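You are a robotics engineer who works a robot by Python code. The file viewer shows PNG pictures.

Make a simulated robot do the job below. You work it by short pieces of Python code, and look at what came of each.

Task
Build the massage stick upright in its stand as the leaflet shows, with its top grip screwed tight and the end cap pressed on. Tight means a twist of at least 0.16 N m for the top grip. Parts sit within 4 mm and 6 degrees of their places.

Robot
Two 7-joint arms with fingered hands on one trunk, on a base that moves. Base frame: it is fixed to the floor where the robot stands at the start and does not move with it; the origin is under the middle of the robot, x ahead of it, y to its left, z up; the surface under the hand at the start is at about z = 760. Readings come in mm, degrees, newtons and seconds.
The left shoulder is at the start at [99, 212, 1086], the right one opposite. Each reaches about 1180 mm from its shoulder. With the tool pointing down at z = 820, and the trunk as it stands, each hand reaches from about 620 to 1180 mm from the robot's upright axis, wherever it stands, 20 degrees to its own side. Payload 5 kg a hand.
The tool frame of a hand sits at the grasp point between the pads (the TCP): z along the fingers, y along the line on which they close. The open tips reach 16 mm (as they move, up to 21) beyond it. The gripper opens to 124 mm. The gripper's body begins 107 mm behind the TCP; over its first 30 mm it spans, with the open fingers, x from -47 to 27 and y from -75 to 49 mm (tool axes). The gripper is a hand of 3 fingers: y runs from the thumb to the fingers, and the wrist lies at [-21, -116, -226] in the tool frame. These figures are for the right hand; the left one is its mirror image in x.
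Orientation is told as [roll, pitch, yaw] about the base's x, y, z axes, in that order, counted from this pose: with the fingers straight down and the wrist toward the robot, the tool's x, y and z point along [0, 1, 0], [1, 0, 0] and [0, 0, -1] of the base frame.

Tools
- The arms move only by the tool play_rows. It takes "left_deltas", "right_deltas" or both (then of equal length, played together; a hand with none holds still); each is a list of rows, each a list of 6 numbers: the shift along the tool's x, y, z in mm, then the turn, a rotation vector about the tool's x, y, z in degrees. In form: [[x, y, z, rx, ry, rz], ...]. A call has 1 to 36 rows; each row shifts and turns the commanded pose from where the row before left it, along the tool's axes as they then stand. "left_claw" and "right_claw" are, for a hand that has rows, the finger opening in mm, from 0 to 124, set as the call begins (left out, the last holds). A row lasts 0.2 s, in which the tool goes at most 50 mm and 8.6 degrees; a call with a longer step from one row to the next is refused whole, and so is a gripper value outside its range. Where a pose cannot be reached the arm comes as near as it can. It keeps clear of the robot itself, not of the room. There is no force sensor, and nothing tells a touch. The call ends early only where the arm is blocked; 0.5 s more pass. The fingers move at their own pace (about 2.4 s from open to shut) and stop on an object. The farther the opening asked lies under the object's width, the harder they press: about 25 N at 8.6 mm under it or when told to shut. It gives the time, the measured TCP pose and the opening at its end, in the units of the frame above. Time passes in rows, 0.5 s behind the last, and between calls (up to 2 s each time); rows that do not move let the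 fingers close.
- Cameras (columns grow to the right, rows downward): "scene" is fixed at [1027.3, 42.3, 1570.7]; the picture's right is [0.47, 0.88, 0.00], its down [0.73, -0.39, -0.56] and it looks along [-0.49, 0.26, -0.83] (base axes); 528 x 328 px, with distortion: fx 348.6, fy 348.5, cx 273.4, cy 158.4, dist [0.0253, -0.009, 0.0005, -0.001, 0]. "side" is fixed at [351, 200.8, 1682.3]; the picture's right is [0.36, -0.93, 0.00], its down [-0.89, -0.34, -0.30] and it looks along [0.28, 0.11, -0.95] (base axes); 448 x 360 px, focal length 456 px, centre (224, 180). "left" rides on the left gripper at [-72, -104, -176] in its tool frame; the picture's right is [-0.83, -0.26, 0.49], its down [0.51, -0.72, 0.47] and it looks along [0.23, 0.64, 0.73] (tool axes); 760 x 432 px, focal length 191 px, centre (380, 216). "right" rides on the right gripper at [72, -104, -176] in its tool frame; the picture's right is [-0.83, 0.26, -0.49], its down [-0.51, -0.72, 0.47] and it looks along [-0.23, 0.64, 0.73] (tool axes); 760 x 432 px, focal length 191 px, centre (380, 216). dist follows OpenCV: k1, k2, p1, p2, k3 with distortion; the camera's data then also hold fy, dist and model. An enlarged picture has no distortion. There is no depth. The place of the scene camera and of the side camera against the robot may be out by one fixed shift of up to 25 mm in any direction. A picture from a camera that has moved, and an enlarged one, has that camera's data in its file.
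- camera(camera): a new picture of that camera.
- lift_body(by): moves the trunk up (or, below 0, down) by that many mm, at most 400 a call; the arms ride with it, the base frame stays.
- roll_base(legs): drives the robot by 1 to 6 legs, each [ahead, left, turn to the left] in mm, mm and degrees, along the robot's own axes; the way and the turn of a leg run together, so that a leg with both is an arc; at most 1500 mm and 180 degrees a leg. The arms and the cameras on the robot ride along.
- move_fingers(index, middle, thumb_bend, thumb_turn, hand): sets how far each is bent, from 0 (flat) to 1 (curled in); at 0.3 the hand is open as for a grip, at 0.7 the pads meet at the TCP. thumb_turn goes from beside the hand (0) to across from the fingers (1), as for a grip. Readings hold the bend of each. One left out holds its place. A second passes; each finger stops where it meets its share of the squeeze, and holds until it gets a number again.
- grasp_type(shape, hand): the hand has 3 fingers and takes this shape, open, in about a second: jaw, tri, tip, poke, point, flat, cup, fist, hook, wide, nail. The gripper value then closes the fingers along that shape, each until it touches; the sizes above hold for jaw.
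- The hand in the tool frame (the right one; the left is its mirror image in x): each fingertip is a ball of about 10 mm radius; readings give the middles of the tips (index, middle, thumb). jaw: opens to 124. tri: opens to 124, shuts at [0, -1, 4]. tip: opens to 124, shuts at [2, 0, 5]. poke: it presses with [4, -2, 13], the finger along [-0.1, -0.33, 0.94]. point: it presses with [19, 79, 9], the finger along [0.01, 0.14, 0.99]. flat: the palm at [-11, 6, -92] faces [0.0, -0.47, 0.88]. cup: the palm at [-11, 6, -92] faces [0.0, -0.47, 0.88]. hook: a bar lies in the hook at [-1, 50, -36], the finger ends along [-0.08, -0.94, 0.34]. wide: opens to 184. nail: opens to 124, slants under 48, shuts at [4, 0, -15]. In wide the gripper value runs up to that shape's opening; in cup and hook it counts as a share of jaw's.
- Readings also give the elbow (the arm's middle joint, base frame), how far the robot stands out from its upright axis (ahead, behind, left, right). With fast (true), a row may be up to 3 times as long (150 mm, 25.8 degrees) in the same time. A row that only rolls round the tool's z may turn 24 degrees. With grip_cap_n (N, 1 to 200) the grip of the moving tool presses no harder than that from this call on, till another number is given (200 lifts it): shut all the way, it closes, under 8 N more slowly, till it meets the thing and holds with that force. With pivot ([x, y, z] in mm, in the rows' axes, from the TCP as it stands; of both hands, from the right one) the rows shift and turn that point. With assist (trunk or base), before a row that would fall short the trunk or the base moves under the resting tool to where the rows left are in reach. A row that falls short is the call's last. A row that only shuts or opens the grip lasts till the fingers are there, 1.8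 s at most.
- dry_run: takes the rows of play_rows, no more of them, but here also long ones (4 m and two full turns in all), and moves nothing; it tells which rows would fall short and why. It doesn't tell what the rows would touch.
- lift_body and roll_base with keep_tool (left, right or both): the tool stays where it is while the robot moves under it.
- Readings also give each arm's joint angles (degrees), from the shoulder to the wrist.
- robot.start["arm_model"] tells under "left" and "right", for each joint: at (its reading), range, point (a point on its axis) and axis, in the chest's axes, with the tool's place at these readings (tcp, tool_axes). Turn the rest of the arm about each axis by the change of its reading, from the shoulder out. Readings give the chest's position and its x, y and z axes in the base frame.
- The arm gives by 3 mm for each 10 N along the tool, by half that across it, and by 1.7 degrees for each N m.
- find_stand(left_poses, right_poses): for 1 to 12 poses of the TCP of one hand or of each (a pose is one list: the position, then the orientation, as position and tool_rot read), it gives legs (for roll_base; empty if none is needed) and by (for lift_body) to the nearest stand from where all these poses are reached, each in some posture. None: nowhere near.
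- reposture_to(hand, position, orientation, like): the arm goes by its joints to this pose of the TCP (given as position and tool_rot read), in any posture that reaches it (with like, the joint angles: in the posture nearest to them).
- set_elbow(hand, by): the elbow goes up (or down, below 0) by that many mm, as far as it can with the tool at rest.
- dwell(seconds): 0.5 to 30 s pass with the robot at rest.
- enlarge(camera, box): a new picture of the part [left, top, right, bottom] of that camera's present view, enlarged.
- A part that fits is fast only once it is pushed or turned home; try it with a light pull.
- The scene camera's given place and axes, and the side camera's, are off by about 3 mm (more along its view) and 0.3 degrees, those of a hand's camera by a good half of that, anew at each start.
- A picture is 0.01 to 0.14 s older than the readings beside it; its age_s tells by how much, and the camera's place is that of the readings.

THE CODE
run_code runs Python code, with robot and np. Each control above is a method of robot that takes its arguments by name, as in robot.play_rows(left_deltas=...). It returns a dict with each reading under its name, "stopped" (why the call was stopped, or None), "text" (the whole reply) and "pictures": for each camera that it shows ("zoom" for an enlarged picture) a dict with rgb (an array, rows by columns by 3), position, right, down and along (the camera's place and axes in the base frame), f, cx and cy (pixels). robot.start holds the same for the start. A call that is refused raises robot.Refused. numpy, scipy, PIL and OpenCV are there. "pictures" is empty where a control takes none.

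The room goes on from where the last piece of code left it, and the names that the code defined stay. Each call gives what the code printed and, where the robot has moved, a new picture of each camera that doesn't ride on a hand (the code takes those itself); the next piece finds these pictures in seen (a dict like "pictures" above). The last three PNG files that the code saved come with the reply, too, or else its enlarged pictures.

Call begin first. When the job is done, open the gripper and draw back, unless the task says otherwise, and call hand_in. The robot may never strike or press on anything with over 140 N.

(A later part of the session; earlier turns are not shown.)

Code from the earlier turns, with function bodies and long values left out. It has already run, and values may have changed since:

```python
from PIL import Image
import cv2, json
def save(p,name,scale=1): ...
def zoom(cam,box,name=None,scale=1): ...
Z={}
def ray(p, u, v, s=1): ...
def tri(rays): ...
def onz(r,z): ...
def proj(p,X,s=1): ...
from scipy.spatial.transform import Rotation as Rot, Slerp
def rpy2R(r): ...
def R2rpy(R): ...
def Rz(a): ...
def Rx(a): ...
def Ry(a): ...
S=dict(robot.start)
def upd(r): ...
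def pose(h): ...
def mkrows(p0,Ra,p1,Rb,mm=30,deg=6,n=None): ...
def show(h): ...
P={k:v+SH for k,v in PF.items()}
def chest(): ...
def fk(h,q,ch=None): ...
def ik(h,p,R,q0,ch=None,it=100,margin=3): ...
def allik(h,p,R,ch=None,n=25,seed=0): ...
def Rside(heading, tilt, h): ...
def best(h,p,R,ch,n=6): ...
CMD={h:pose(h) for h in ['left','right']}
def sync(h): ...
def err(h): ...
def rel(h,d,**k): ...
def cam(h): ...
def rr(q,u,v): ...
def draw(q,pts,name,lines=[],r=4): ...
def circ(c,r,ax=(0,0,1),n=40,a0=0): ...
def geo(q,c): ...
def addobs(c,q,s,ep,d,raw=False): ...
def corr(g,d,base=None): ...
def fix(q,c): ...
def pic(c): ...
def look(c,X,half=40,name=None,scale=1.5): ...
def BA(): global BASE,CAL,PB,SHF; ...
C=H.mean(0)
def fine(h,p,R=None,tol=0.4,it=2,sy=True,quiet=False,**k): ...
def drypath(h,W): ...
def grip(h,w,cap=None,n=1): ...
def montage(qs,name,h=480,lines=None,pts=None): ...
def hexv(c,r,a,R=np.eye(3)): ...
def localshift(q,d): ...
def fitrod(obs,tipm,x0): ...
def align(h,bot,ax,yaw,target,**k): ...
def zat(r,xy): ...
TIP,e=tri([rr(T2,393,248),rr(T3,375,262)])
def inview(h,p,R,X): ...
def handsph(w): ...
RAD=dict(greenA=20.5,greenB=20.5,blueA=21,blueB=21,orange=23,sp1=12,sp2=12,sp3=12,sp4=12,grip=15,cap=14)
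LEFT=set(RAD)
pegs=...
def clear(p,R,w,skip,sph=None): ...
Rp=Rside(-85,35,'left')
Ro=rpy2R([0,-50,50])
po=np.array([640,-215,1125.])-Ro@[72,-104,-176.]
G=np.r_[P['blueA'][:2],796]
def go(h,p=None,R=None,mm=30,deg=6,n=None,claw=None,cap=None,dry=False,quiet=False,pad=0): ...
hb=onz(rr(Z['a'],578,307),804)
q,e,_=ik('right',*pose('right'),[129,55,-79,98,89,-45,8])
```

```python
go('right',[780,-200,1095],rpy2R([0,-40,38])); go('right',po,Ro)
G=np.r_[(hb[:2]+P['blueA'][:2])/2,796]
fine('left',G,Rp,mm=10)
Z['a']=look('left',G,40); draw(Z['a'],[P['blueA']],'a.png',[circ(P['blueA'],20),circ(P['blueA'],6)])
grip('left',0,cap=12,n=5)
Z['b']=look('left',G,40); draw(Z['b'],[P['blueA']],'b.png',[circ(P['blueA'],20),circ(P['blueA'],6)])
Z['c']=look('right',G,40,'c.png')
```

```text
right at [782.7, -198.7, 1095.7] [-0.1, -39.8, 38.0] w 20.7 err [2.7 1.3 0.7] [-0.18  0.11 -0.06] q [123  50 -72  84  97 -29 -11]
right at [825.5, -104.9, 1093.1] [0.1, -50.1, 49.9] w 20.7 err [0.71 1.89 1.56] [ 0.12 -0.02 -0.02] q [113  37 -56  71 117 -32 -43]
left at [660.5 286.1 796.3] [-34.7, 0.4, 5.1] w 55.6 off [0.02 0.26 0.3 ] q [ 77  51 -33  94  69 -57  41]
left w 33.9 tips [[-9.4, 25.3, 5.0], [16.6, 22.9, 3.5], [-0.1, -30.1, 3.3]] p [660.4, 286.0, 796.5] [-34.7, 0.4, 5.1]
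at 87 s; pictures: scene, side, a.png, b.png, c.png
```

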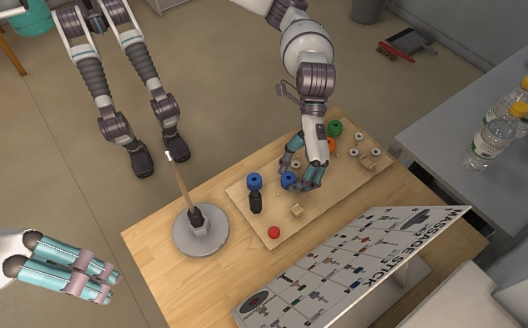

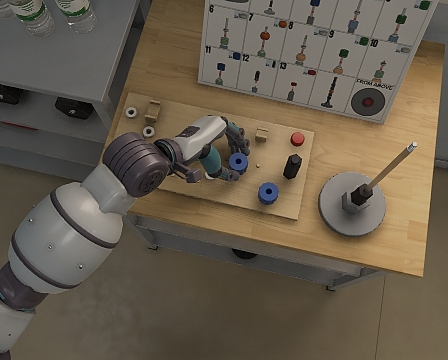

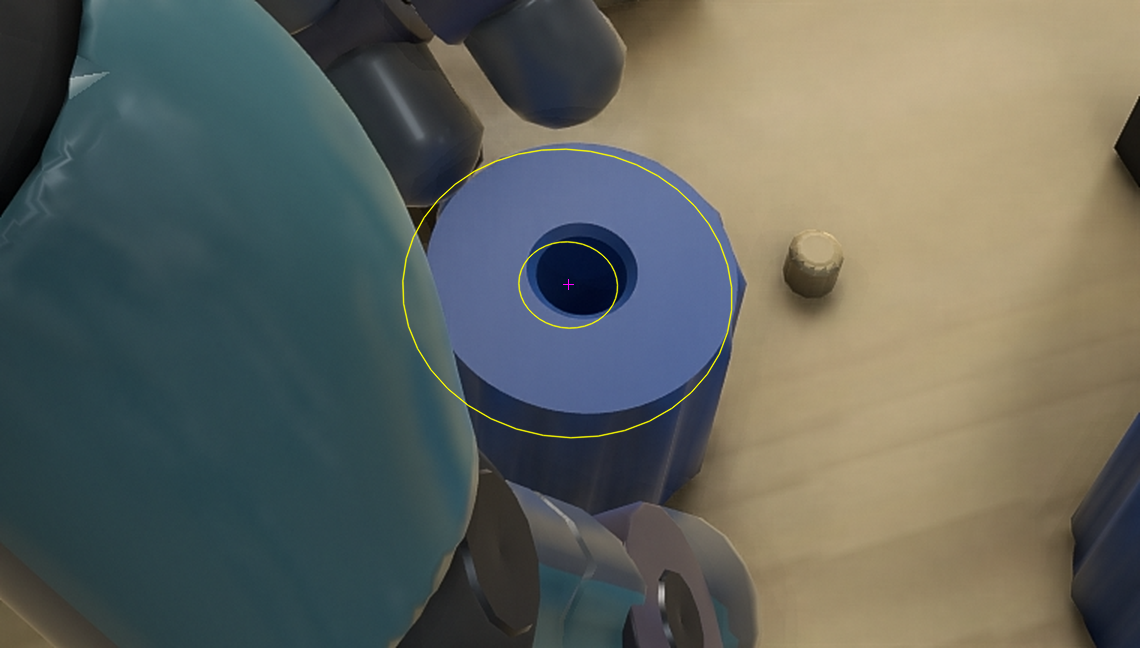

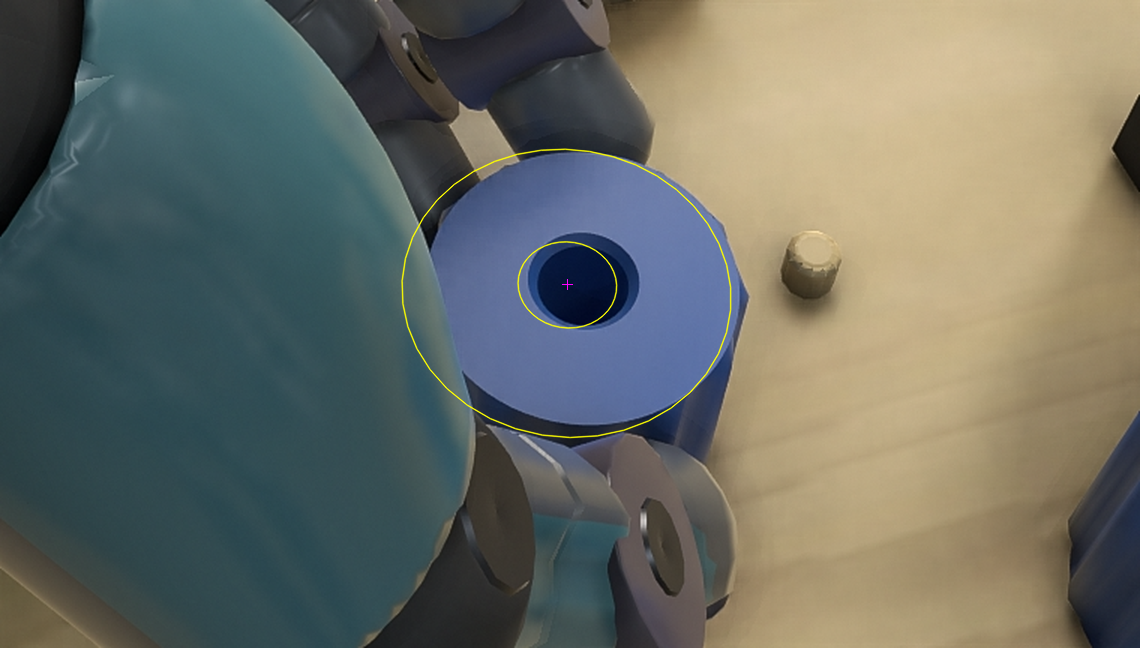

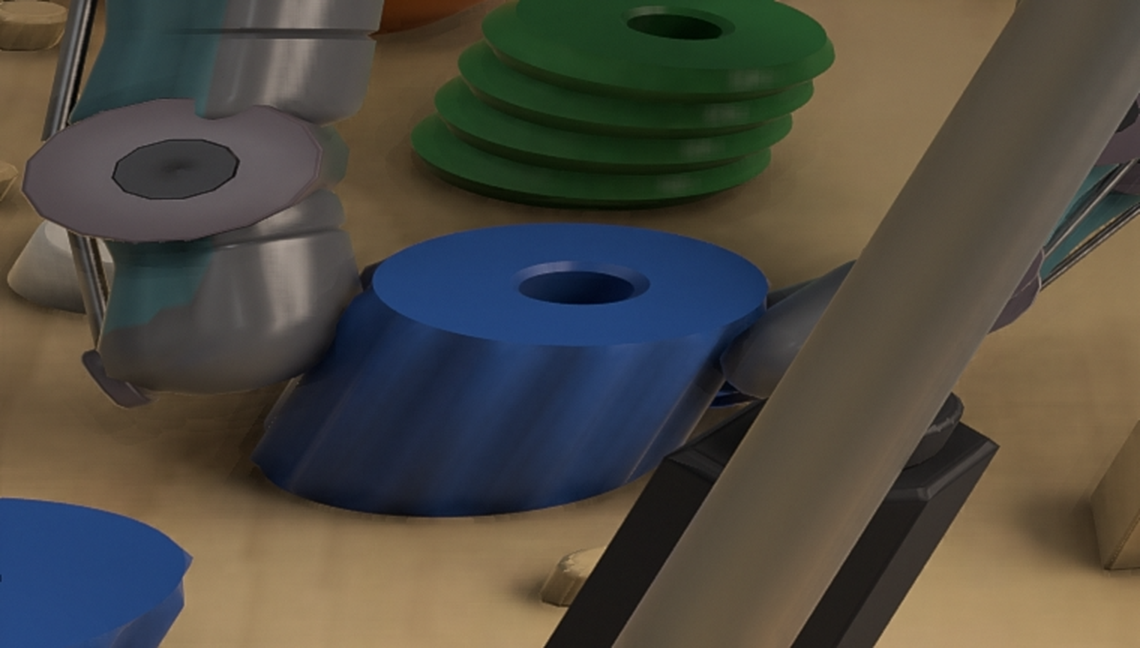

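```python
p,R=pose('left'); hole_t=R.T@(onz(rr(Z['b'],584,281),804)-p); ax_t=R.T@[0,0,1]; print(hole_t,ax_t)
sync('left'); rel('left',[0,0,40],mm=8)
drypath('left',[([660,230,1140],Rp),([670,40,1140],Rp),([670,40,900],Rp)])
```

```text
[-5.66  0.46 -5.21] [-0.57 -0.01 -0.82]
left at [658.6, 285.9, 835.7] [-34.7, 0.4, 5.1] w 33.8 err [-1.8 -0.1 -0.8] [0. 0. 0.] q [ 80  52 -32  96  70 -61  42]
7 every row is in reach
left fingertips at the last pose, as now bent (base frame): [[696.0, 33.0, 902.0], [693.0, 53.0, 889.0], [641.0, 36.0, 899.0]]
at 88 s; pictures: scene, side
```

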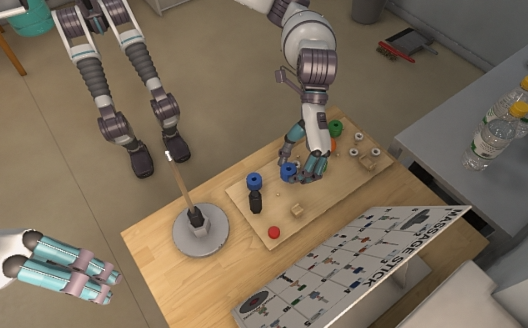

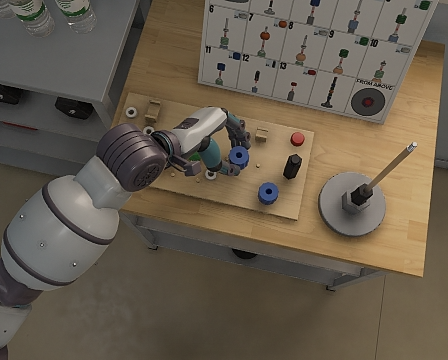

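```python
go('left',[660,230,1140],Rp,mm=35)
def place_hole(top,R=None,**k):
    R=Rp if R is None else R
    fine('left',np.array(top)-R@hole_t,R,**k)
place_hole(TIP+[0,0,35+10],mm=25,it=1)
def cyl(top,ax,r,hgt): 
    ax=np.array(ax,float); return [circ(top,r,ax),circ(top-ax*hgt,r,ax),circ(top,6.7,ax)]
def views(r=18.7,hgt=35,half=38):
    p,R=pose('left'); top=p+R@hole_t; ax=R@ax_t; mid=(top+TIP)/2-[0,0,5]
    for n,c,s in [('a','right',1.5),('b','scene',2),('c','left',1.5)]:
        Z[n]=look(c,mid,half,scale=s); draw(Z[n],[TIP,top],n+'.png',cyl(top,ax,r,hgt)[:2])
    print('top',top)
views()
```

```text
left at [657.6, 229.3, 1142.4] [-35.1, 0.1, 5.0] w 31.0 err [-2.4 -0.7  2.4] [-0.11  0.09  0.  ] q [110  44 -33  93  73 -85  52]
left at [ 669.5   42.2 1134.3] [-35.2, -0.1, 5.1] w 31.4 off [-0.15  0.93 -0.09] q [114  30 -42  94  62 -85  66]
top [ 670.09   40.63 1141.82]
at 93 s; pictures: scene, side, a.png, b.png, c.png
```

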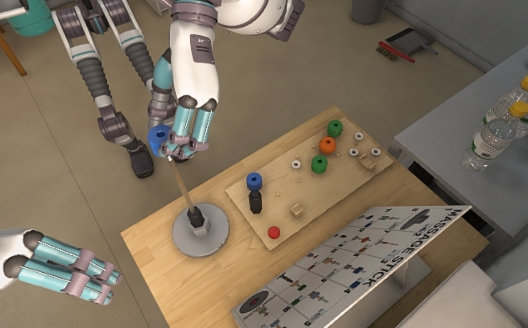

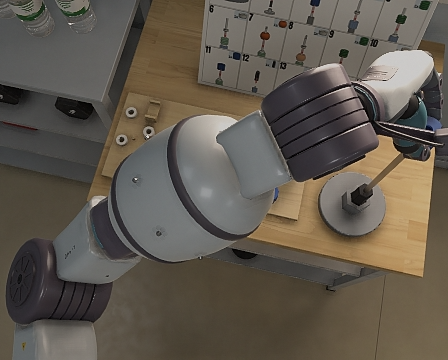

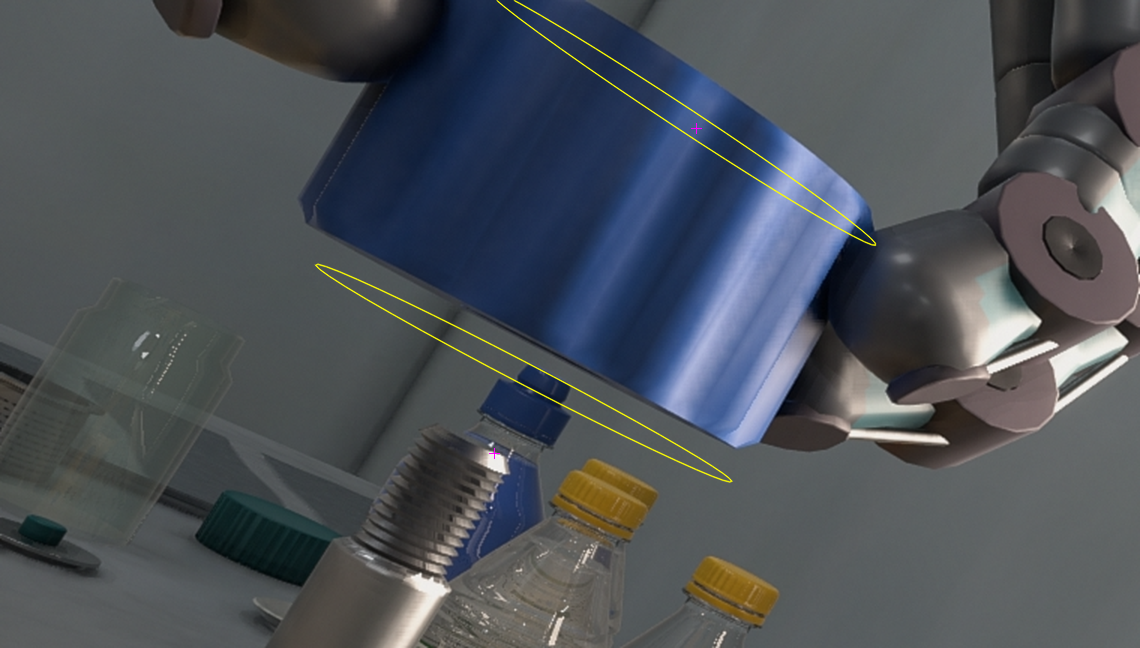

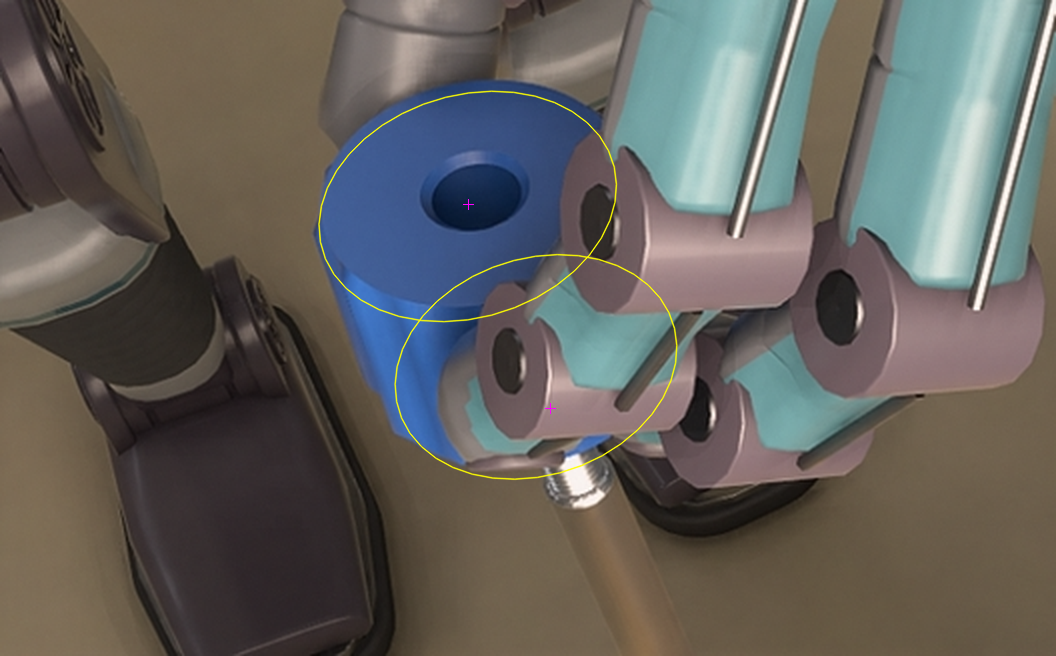

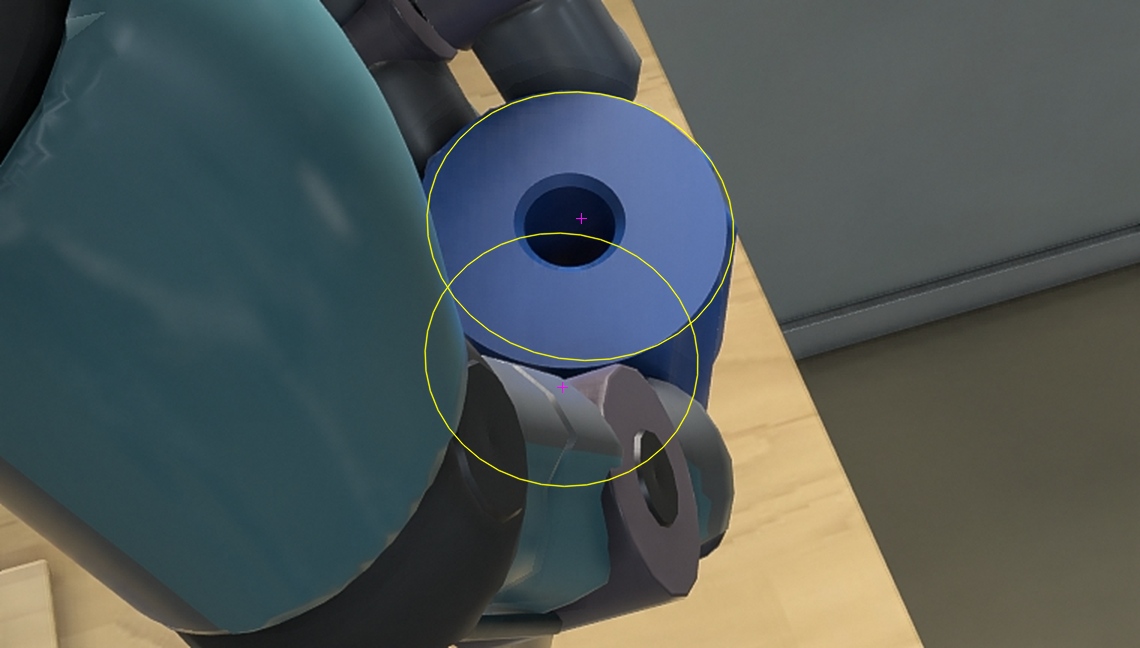

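```python
def rect(q,X,half=40,N=560):
    o=q['position']; al=np.array(X)-o; D=np.linalg.norm(al); al/=D
    rt=np.cross(al,[0,0,1]); rt/=np.linalg.norm(rt); dn=np.cross(al,rt); f=N/2/half*D
    Kv=np.array([[f,0,N/2-.5],[0,f,N/2-.5],[0,0,1]]); Kq=np.array([[q['f'],0,q['cx']-.5],[0,q['f'],q['cy']-.5],[0,0,1]])
    Hm=Kq@np.array([q['right'],q['down'],q['along']])@np.array([rt,dn,al]).T@np.linalg.inv(Kv)
    im=cv2.warpPerspective(q['rgb'],Hm,(N,N),flags=cv2.INTER_CUBIC|cv2.WARP_INVERSE_MAP)
    return dict(rgb=im,position=o,right=rt,down=dn,along=al,f=f,cx=N/2,cy=N/2,s=1,c=q['c'],mm=2*half/N)
def rlook(c,X,half=40,N=560,gain=1):
    p=pic(c); X=np.array(X,float); al=X-p['position']; al/=np.linalg.norm(al)
    rt=np.cross(al,[0,0,1]); rt/=np.linalg.norm(rt); dn=np.cross(al,rt)
    uv=np.array([proj(p,X+half*(a*rt+b*dn)) for a,b in [(1,1),(1,-1),(-1,1),(-1,-1)]]); H,W=p['rgb'].shape[:2]
    cu,cv=(uv.max(0)+uv.min(0))/2; hu,hv=(uv.max(0)-uv.min(0))/2*0.95
    hv=min(max(hv,hu*H/W,H/12),H/2); hu=hv*W/H; cu=np.clip(cu,hu,W-hu); cv=np.clip(cv,hv,H-hv)
    q=fix(robot.enlarge(camera=c,box=[int(round(cu-hu)),int(round(cv-hv)),int(round(cu+hu)),int(round(cv+hv))])['pictures']['zoom'],c)
    v=rect(q,X,half,N)
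    if gain!=1: v['rgb']=(255*(v['rgb']/255.)**(1/gain)).astype(np.uint8)
    return v
def mont(qs,name,pts=[],lines=[]):
    ims=[]
    for q in qs:
        draw(q,pts,'/tmp/_m.png',lines,r=3); ims.append(np.array(Image.open('/tmp/_m.png')))
    Image.fromarray(np.concatenate(ims,1)).save(name)
def views(X,half=40,cams=('right','scene'),name='a.png',pts=[],lines=[],gain=1):
    global V
    V=[rlook(c,X,half,gain=gain) for c in cams]; mont(V,name,pts,lines); print('mm/px',V[0]['mm'])
views(TIP+[0,0,18],42,pts=[TIP],lines=[[TIP+[0,0,55],TIP-[0,0,40]]])
print(S['left_fingertips'])
```

```text
mm/px 0.15
[[-7.9, 24.0, 4.9], [15.1, 22.8, 4.9], [-0.8, -30.2, 3.0]]
at 93 s; pictures: _m.png, a.png
```

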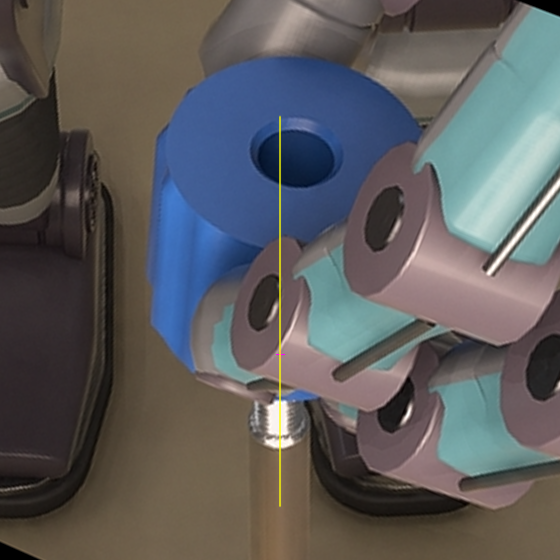

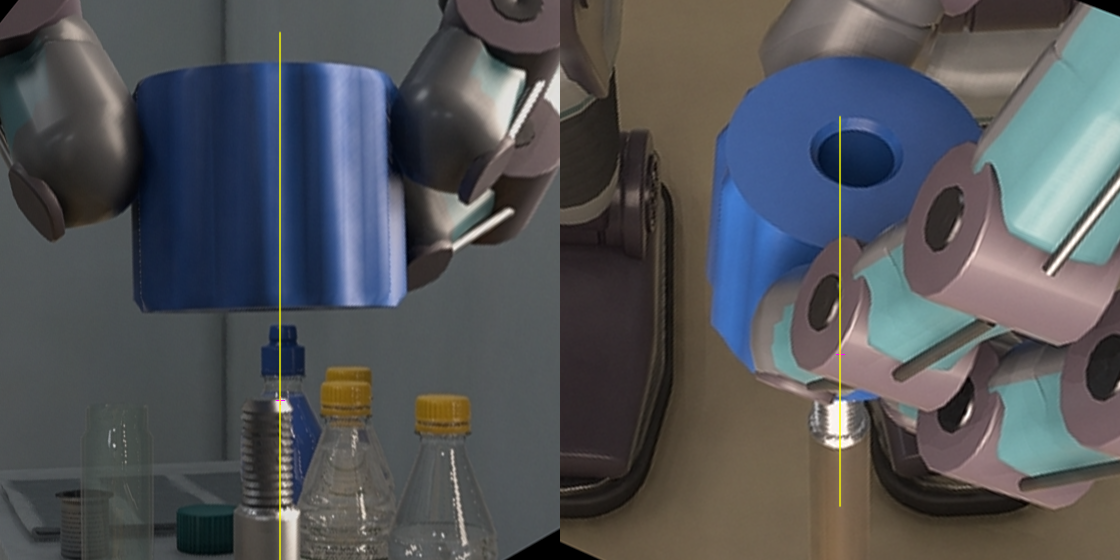

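```python
def drawarr(q,pts=[],lines=[],r=3):
    s=q['s']; im=np.array(Image.fromarray(q['rgb']).resize((int(q['rgb'].shape[1]*s),int(q['rgb'].shape[0]*s)),Image.LANCZOS))
    for X in pts:
        u,v=proj(q,X,s); cv2.drawMarker(im,(int(u),int(v)),(255,0,255),cv2.MARKER_CROSS,2*r+3,1)
    for L in lines:
        uv=np.array([proj(q,X,s) for X in L]); cv2.polylines(im,[np.round((uv-0.5)*16).astype(np.int32)],False,(255,255,0),1,cv2.LINE_AA,4)
    return im
def mont(qs,name,pts=[],lines=[]):
    Image.fromarray(np.concatenate([drawarr(q,pts,lines) for q in qs],1)).save(name)
def turn(h,pivot,rv,shift=(0,0,0),**k):
    p,R=CMD[h]; Q=Rot.from_rotvec(rv,degrees=True).as_matrix(); pivot=np.array(pivot,float)
    return go(h,pivot+Q@(p-pivot)+np.array(shift,float),Q@R,**k)
def plumb(X=None): 
    X=TIP if X is None else X
    return [[X+[0,0,75],X+[0,0,45]],[X-[0,0,25],X-[0,0,60]]]
sync('left'); turn('left',TIP+[0,0,14],[4,0.5,0],[-0.3,0,-10],mm=4,deg=2)
views(TIP+[0,0,12],42,pts=[TIP],lines=plumb())
```

```text
left at [670.3, 40.0, 1125.1] [-31.2, 0.0, 5.2] w 31.4 err [ 0.9  -0.56  0.68] [-0.02 -0.04  0.1 ] q [115  30 -44  94  61 -87  65]
mm/px 0.15
at 94 s; pictures: scene, side, a.png
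```

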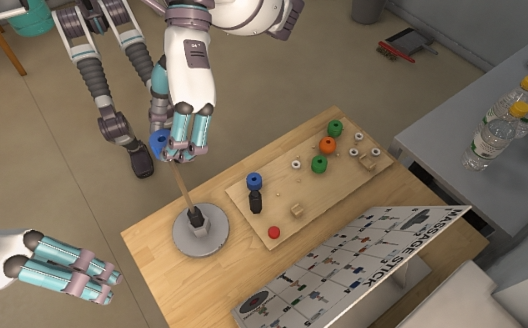

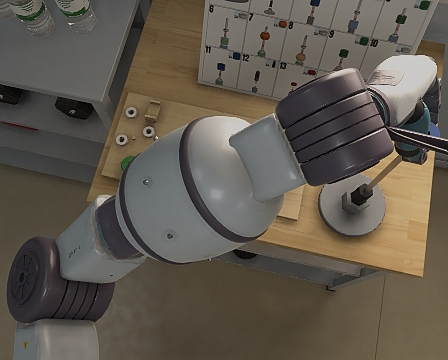

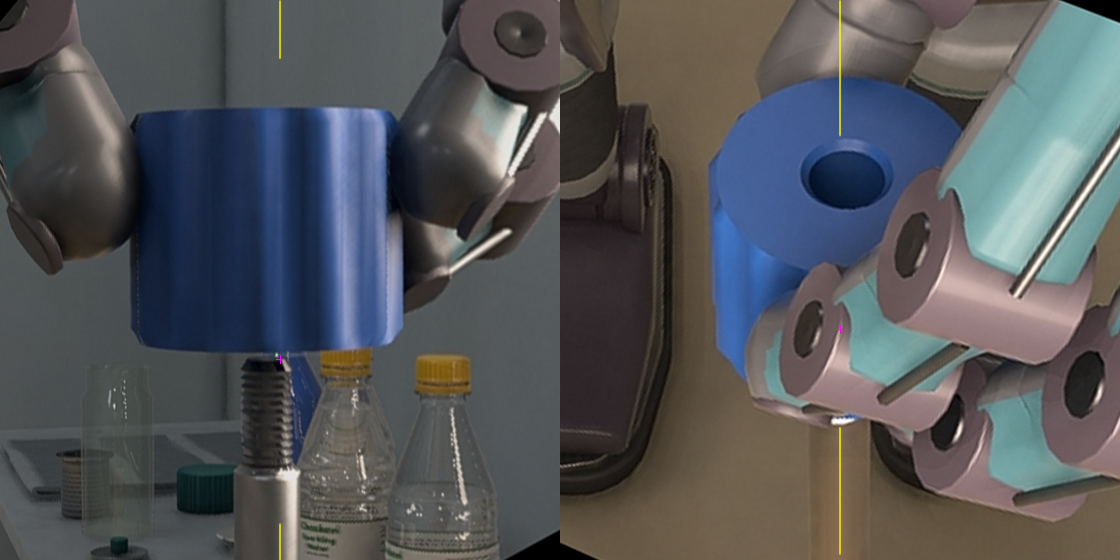

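```python
rel('left',[0,-0.9,-4],mm=4,quiet=True); rel('left',[0,0,-46],mm=4)
views(TIP+[0,0,-20],42,pts=[TIP],lines=[])
```

```text
left at [669.4, 40.8, 1074.8] [-31.2, 0.0, 5.2] w 30.3 err [-0.    1.14  0.38] [-0.02 -0.04  0.1 ] q [110  31 -44  97  59 -84  66]
mm/px 0.15
at 98 s; pictures: scene, side, a.png
```

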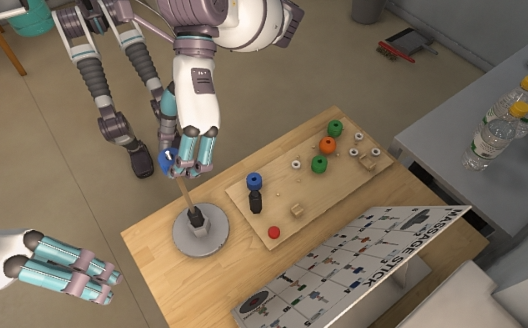

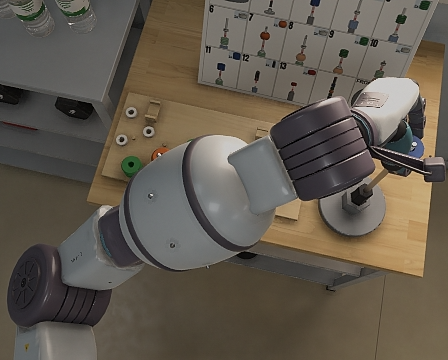

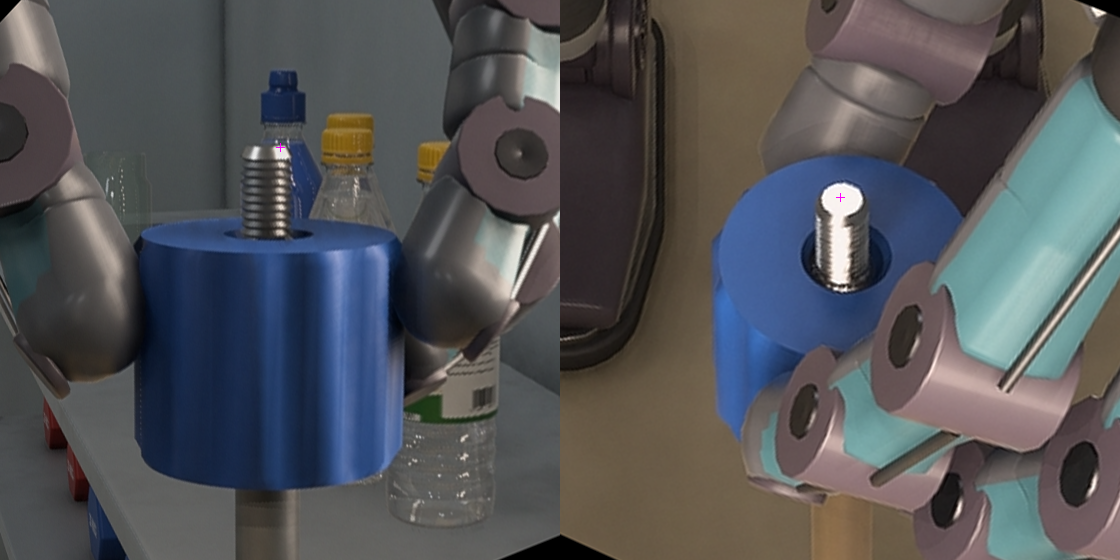

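```python
rel('left',[0,-0.5,-90],mm=9)
a=rlook('scene',TIP,42); b=rlook('right',TIP,42)
rel('left',[0,0,-85],mm=9)
c=rlook('scene',TIP,42); d=rlook('right',TIP,42)
mont([b,a],'a.png',[TIP]); mont([d,c],'b.png',[TIP])
views([670,40,885],42,name='c.png',pts=[[670,40,870]])
```

```text
left at [670.0, 38.9, 985.3] [-31.2, 0.0, 5.2] w 30.3 err [ 0.6  -0.26  0.88] [-0.02 -0.04  0.1 ] q [102  33 -46 100  55 -78  66]
left at [670.0, 42.2, 899.3] [-31.2, 0.0, 5.2] w 32.2 err [ 0.6   3.04 -0.12] [-0.02 -0.04  0.1 ] q [ 96  34 -48 100  51 -72  66]
mm/px 0.15
at 103 s; pictures: scene, side, a.png, b.png, c.png
```

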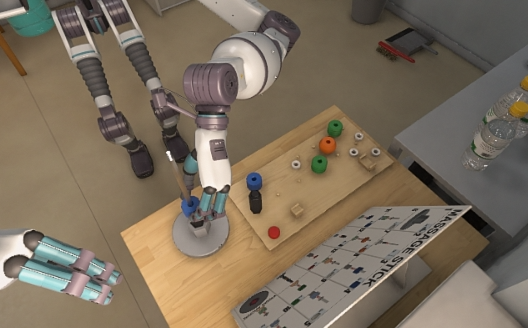

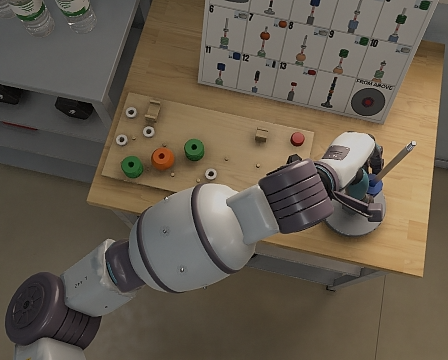

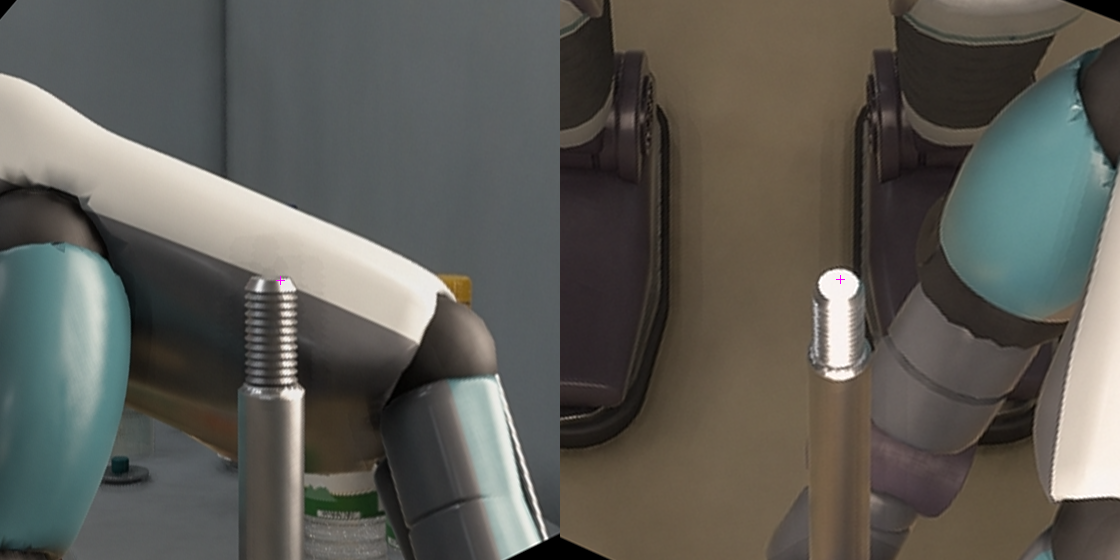

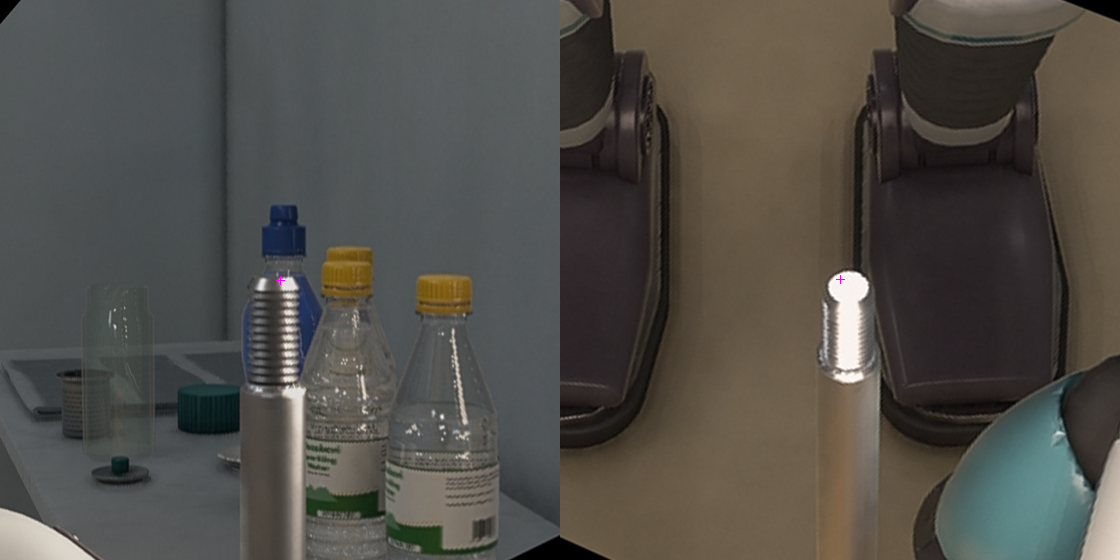

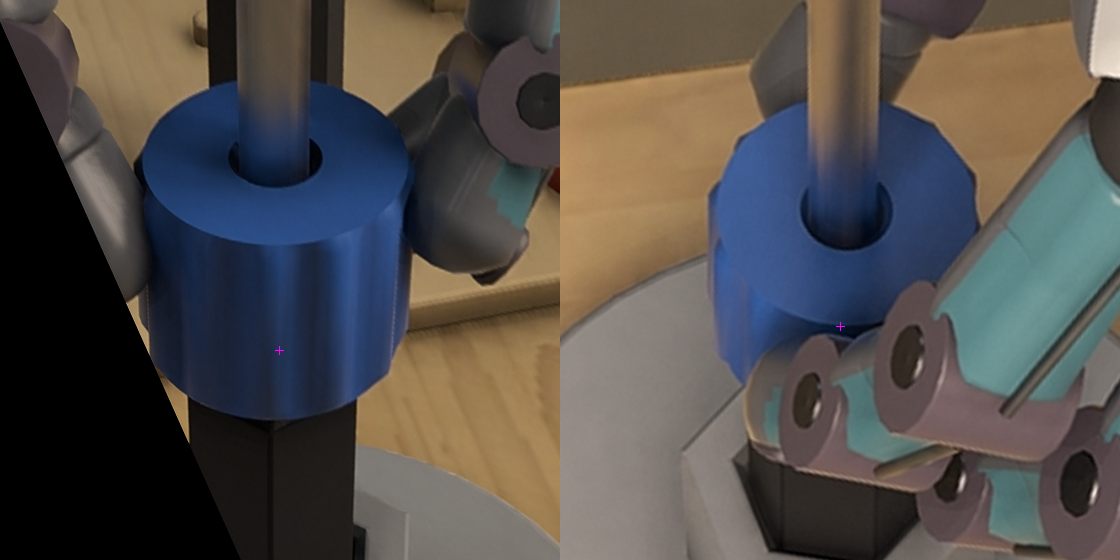

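```python
def release(w=62,back=55):
    grip('left',w,n=2); sync('left'); p,R=pose('left')
    d=-R[:,2].copy(); d[2]=0; d/=np.linalg.norm(d)
    go('left',p+d*back+[0,0,25],mm=12,quiet=True)
rel('left',[0,-0.5,-3],mm=3); release()
rel('left',[0,60,60])
views([670,40,885],42,name='a.png',pts=[[670,40,870],[670,40,905]])
r=upd(robot.grasp_type(shape='tip',hand='left')); print(r['text'])
```

```text
left at [671.0, 41.0, 897.4] [-31.2, 0.0, 5.2] w 32.6 err [1.6  2.34 0.98] [-0.02 -0.04  0.1 ] q [ 96  34 -48 100  51 -72  66]
left w 61.5 tips [[-8.3, 39.2, 5.5], [15.0, 40.5, 4.1], [-0.1, -42.9, 3.9]] p [671.1, 41.1, 897.4] [-31.2, 0.0, 5.2]
left at [666.7, 153.2, 982.4] [-31.2, 0.0, 5.2] w 61.3 err [ 0.58 -2.67  0.  ] [0. 0. 0.] q [100  43 -42 100  63 -75  58]
mm/px 0.15
time_s: 109.2
left_position: [666.3, 153.6, 982.8]
left_tool_rot: [-31.2, 0.0, 5.2]
left_width: 110.3
left_shape: tip
left_bend: [0.31, 0.91, 0.34, 0.98]
left_fingertips: [[0.4, 69.4, 3.0], [13.2, -5.0, -51.8], [-0.1, -71.2, 2.2]]
left_joint angles: [100.0, 43.1, -42.0, 100.2, 62.7, -75.2, 58.5]
left_elbow: [238.1, 522.7, 946.2]
right_position: [824.8, -105.2, 1092.0]
right_tool_rot: [0.1, -50.1, 49.9]
right_width: 20.7
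right_shape: jaw
right_bend: [0.64, 0.63, 0.63, 1.0]
right_fingertips: [[8.7, 18.8, 4.5], [-15.0, 20.4, 4.3], [0.4, -21.3, 4.5]]
right_joint angles: [112.7, 36.6, -56.2, 70.9, 116.9, -31.8, -43.1]
right_elbow: [293.2, -474.7, 1011.5]
trunk travel left (down, up): [-273.0, 290.0]
robot x, y, heading: [-198.3, 1.7, 0.2]
stands out: [1067.0, 297.0, 619.0, 567.0]
chest position: [-117.0, -0.1, 1095.2]
chest axes: [[0.8064, 0.0011, -0.5913], [-0.0014, 1.0, 0.0], [0.5913, 0.0008, 0.8064]]
at 110 s; pictures: scene, side, a.png
```

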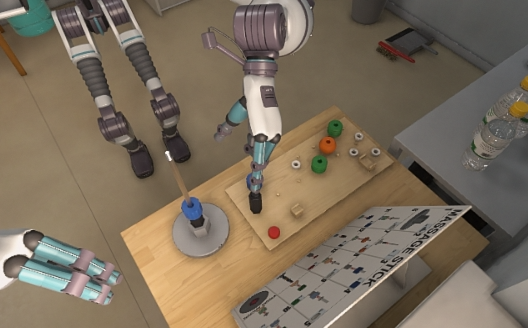

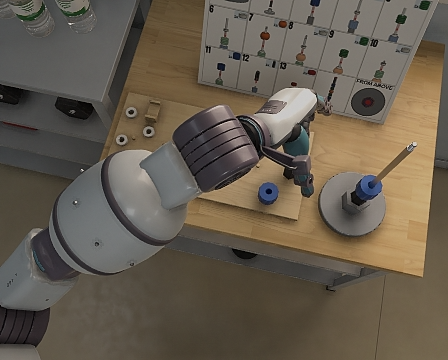

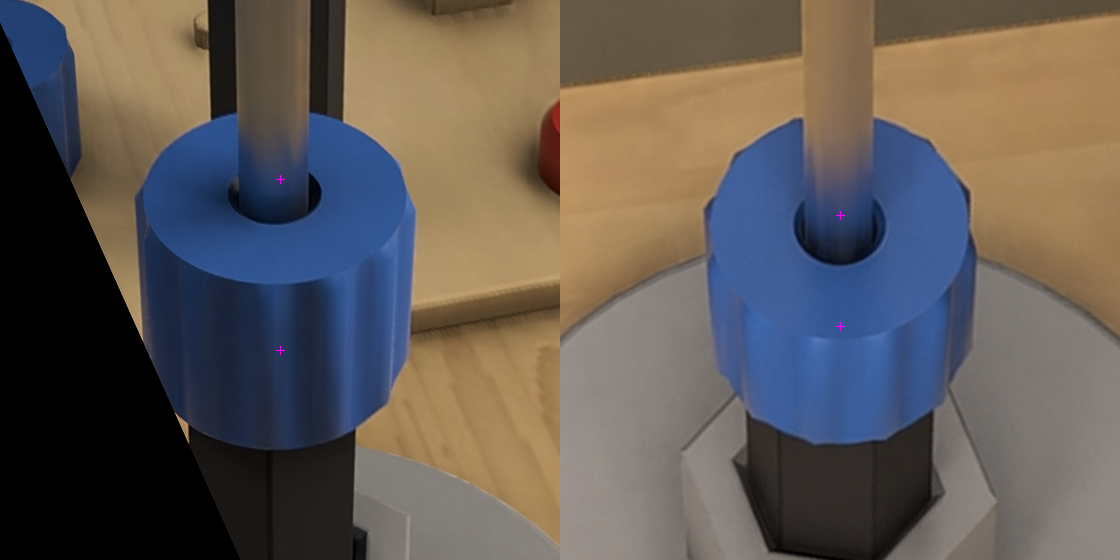

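```python
LEFT.discard('blueA')
def tipsph(w):
    s=handsph(w); s=s[np.r_[0:15,30:len(s)]].copy(); s[:15,0]+=np.linspace(7.3,0,15)
    return np.vstack([s,[(13,-5,-52,11),(14,15,-38,12),(15,42,-45,13)]])
for k in ['sp4','sp2','sp1','sp3']:
    print(k,[(hd,)+clear(np.r_[P[k][:2],782],Rside(hd,35,'left'),34,k,tipsph(34)) for hd in range(-130,-10,15)])
sync('left'); go('left',[625,325,900],Rside(-75,35,'left'),claw=34)
print(S['left_fingertips'],S['left_width'])
p,R=pose('left')
views(p+[0,0,15],55,cams=('right','scene'),pts=[p+R@np.array(t) for t in S['left_fingertips']])
```

```text
sp4 [(-130, np.float64(-6.9), 'peg'), (-115, np.float64(-4.9), 'greenB'), (-100, np.float64(-7.8), 'greenB'), (-85, np.float64(-6.8), 'greenB'), (-70, np.float64(-6.8), 'greenB'), (-55, np.float64(-9.1), 'greenB'), (-40, np.float64(-12.2), 'greenB'), (-25, np.float64(-8.4), 'greenB')]
sp2 [(-130, np.float64(-4.1), 'peg'), (-115, np.float64(-11.7), 'cradle'), (-100, np.float64(-12.0), 'cradle'), (-85, np.float64(-12.0), 'cradle'), (-70, np.float64(-12.0), 'cradle'), (-55, np.float64(-10.3), 'cradle'), (-40, np.float64(-1.7), 'cradle'), (-25, np.float64(-5.1), 'orange')]
sp1 [(-130, np.float64(-6.8), 'peg'), (-115, np.float64(-2.7), 'peg'), (-100, np.float64(3.3), 'peg'), (-85, np.float64(9.0), 'sp3'), (-70, np.float64(7.5), 'peg'), (-55, np.float64(4.4), 'greenA'), (-40, np.float64(-2.0), 'greenA'), (-25, np.float64(-5.7), 'greenA')]
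sp3 [(-130, np.float64(-5.8), 'cradle'), (-115, np.float64(3.7), 'cradle'), (-100, np.float64(10.5), 'cradle'), (-85, np.float64(11.3), 'sp1'), (-70, np.float64(10.3), 'sp1'), (-55, np.float64(13.0), 'sp1'), (-40, np.float64(8.8), 'sp2'), (-25, np.float64(3.1), 'cradle')]
left at [625.8, 325.9, 898.6] [-34.9, 0.1, 14.7] w 38.2 err [ 0.8  0.9 -1.4] [ 0.07  0.12 -0.3 ] q [ 82  61 -34 105  67 -61  58]
[[-1.1, 29.0, 4.9], [11.9, -3.8, -56.1], [0.6, -29.7, 2.4]] 38.2
mm/px 0.19642857142857142
at 111 s; pictures: scene, side, a.png
```

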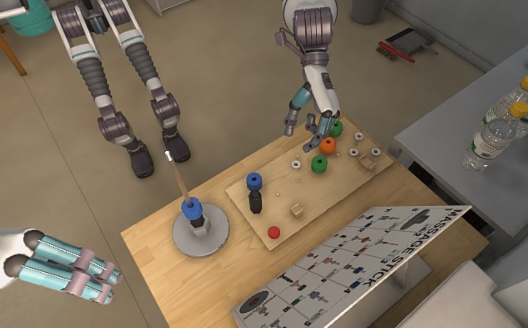

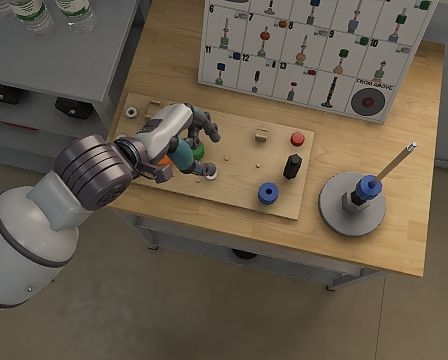

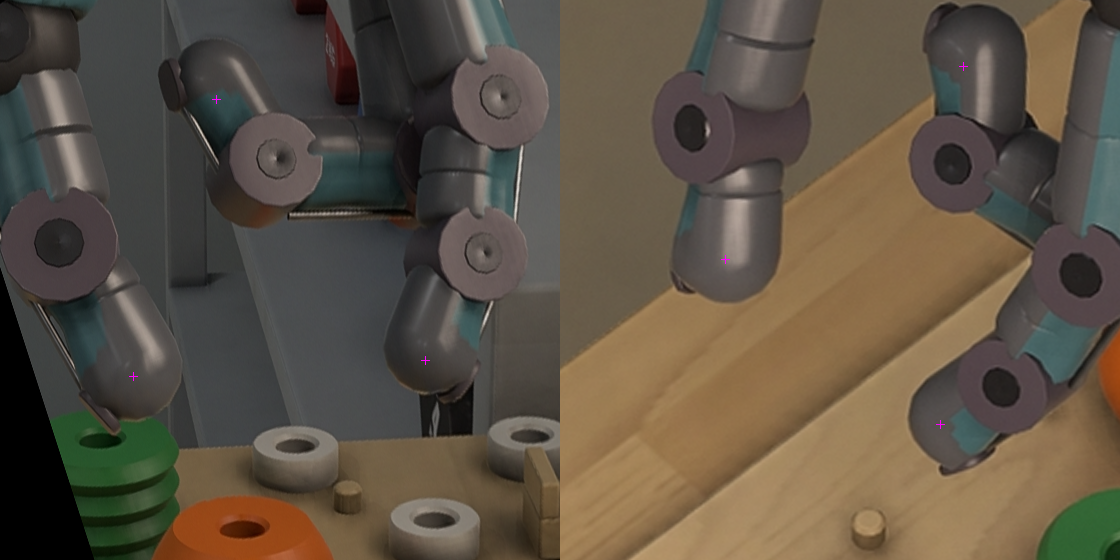

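```python
A=look('side',[750,700,850],170,'a.png',1.5); B=look('scene',[750,720,880],170,'b.png',1.5)
```

```text
at 111 s; pictures: a.png, b.png
```

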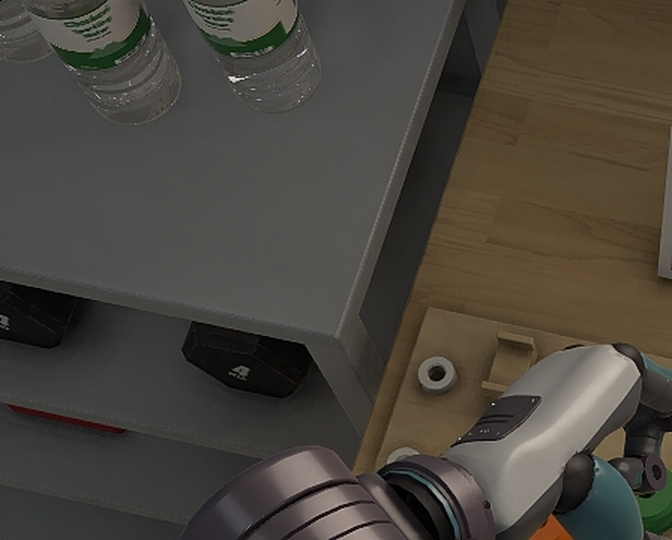

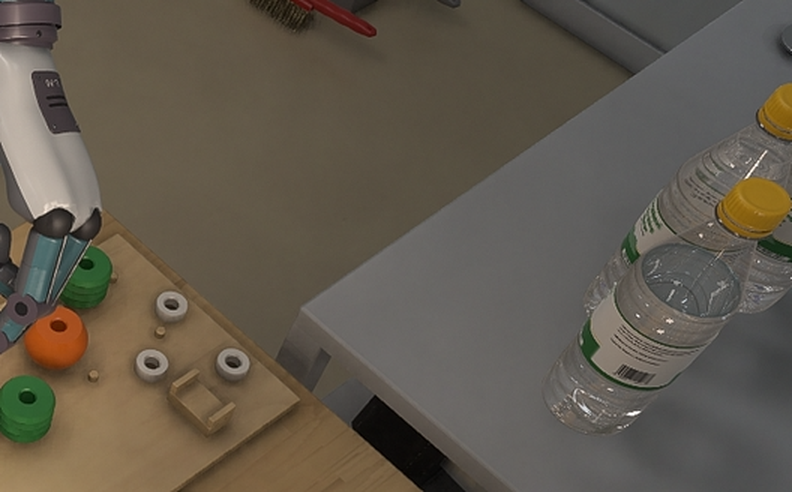

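```python
K,e=tri([rr(A,340,336),rr(B,303,307)]); print('corner',K,e,onz(rr(A,0,268),K[2]),onz(rr(A,462,0),K[2]),'bottle',onz(rr(A,275,70),K[2]))
K2=onz(rr(A,0,268),K[2]);K3=onz(rr(A,462,0),K[2])
e1=(K3-K)/np.linalg.norm(K3-K); e2=(K2-K)/np.linalg.norm(K2-K)
def sideclear(p,R,s):
    X=p+s[:,:3]@R.T-K
    return round((np.sqrt(np.minimum(X@e1,0)**2+np.minimum(X@e2,0)**2+np.maximum(X[:,2],0)**2)-s[:,3]).min(),1)
for k in ['sp3','sp1']:
    print(k,[(hd,sideclear(np.r_[P[k][:2],782],Rside(hd,35,'left'),tipsph(34))) for hd in range(-100,-30,15)])
```

```text
corner [682.62 607.94 800.41] [1.3, 1.3] [645.38 835.17 800.41] [945.24 641.28 800.41] bottle [846.96 736.39 800.41]
sp3 [(-100, np.float64(16.8)), (-85, np.float64(16.0)), (-70, np.float64(6.5)), (-55, np.float64(0.7)), (-40, np.float64(-1.6))]
sp1 [(-100, np.float64(29.4)), (-85, np.float64(23.4)), (-70, np.float64(26.5)), (-55, np.float64(33.7)), (-40, np.float64(37.0))]
at 111 s; pictures: none, as the robot has not moved
```

```python
def dirh(hd): return np.array([np.cos(np.radians(hd)),np.sin(np.radians(hd)),0])
hd=-82; Rp=Rside(hd,35,'left'); k='sp1'
G=np.r_[P[k][:2],782]-2.2*dirh(hd)
go('left',G+[0,0,90],Rp,claw=34)
fine('left',G+[0,0,14],Rp,mm=15,it=1)
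print(S['left_fingertips'])
Z['a']=look('left',P[k],35,scale=1.2); draw(Z['a'],[P[k]],'a.png',[circ(P[k],12),circ(P[k],6.7)])
views(P[k]+[0,0,10],40,cams=('right','scene'),name='b.png',pts=[P[k]])
```

```text
left at [625.1, 540.8, 872.6] [-35.2, 0.0, 8.0] w 33.1 err [2.27 1.13 0.6 ] [-0.2  -0.03 -0.  ] q [ 78  67 -27  81  95 -60  17]
left at [623.5 540.4 796.9] [-35.1, 0.2, 7.9] w 33.1 off [0.67 0.73 0.9 ] q [ 72  66 -27  79  95 -54  13]
[[-2.6, 26.6, 5.3], [12.8, -4.0, -57.2], [0.7, -27.9, 4.3]]
mm/px 0.14285714285714285
at 116 s; pictures: scene, side, a.png, b.png
```

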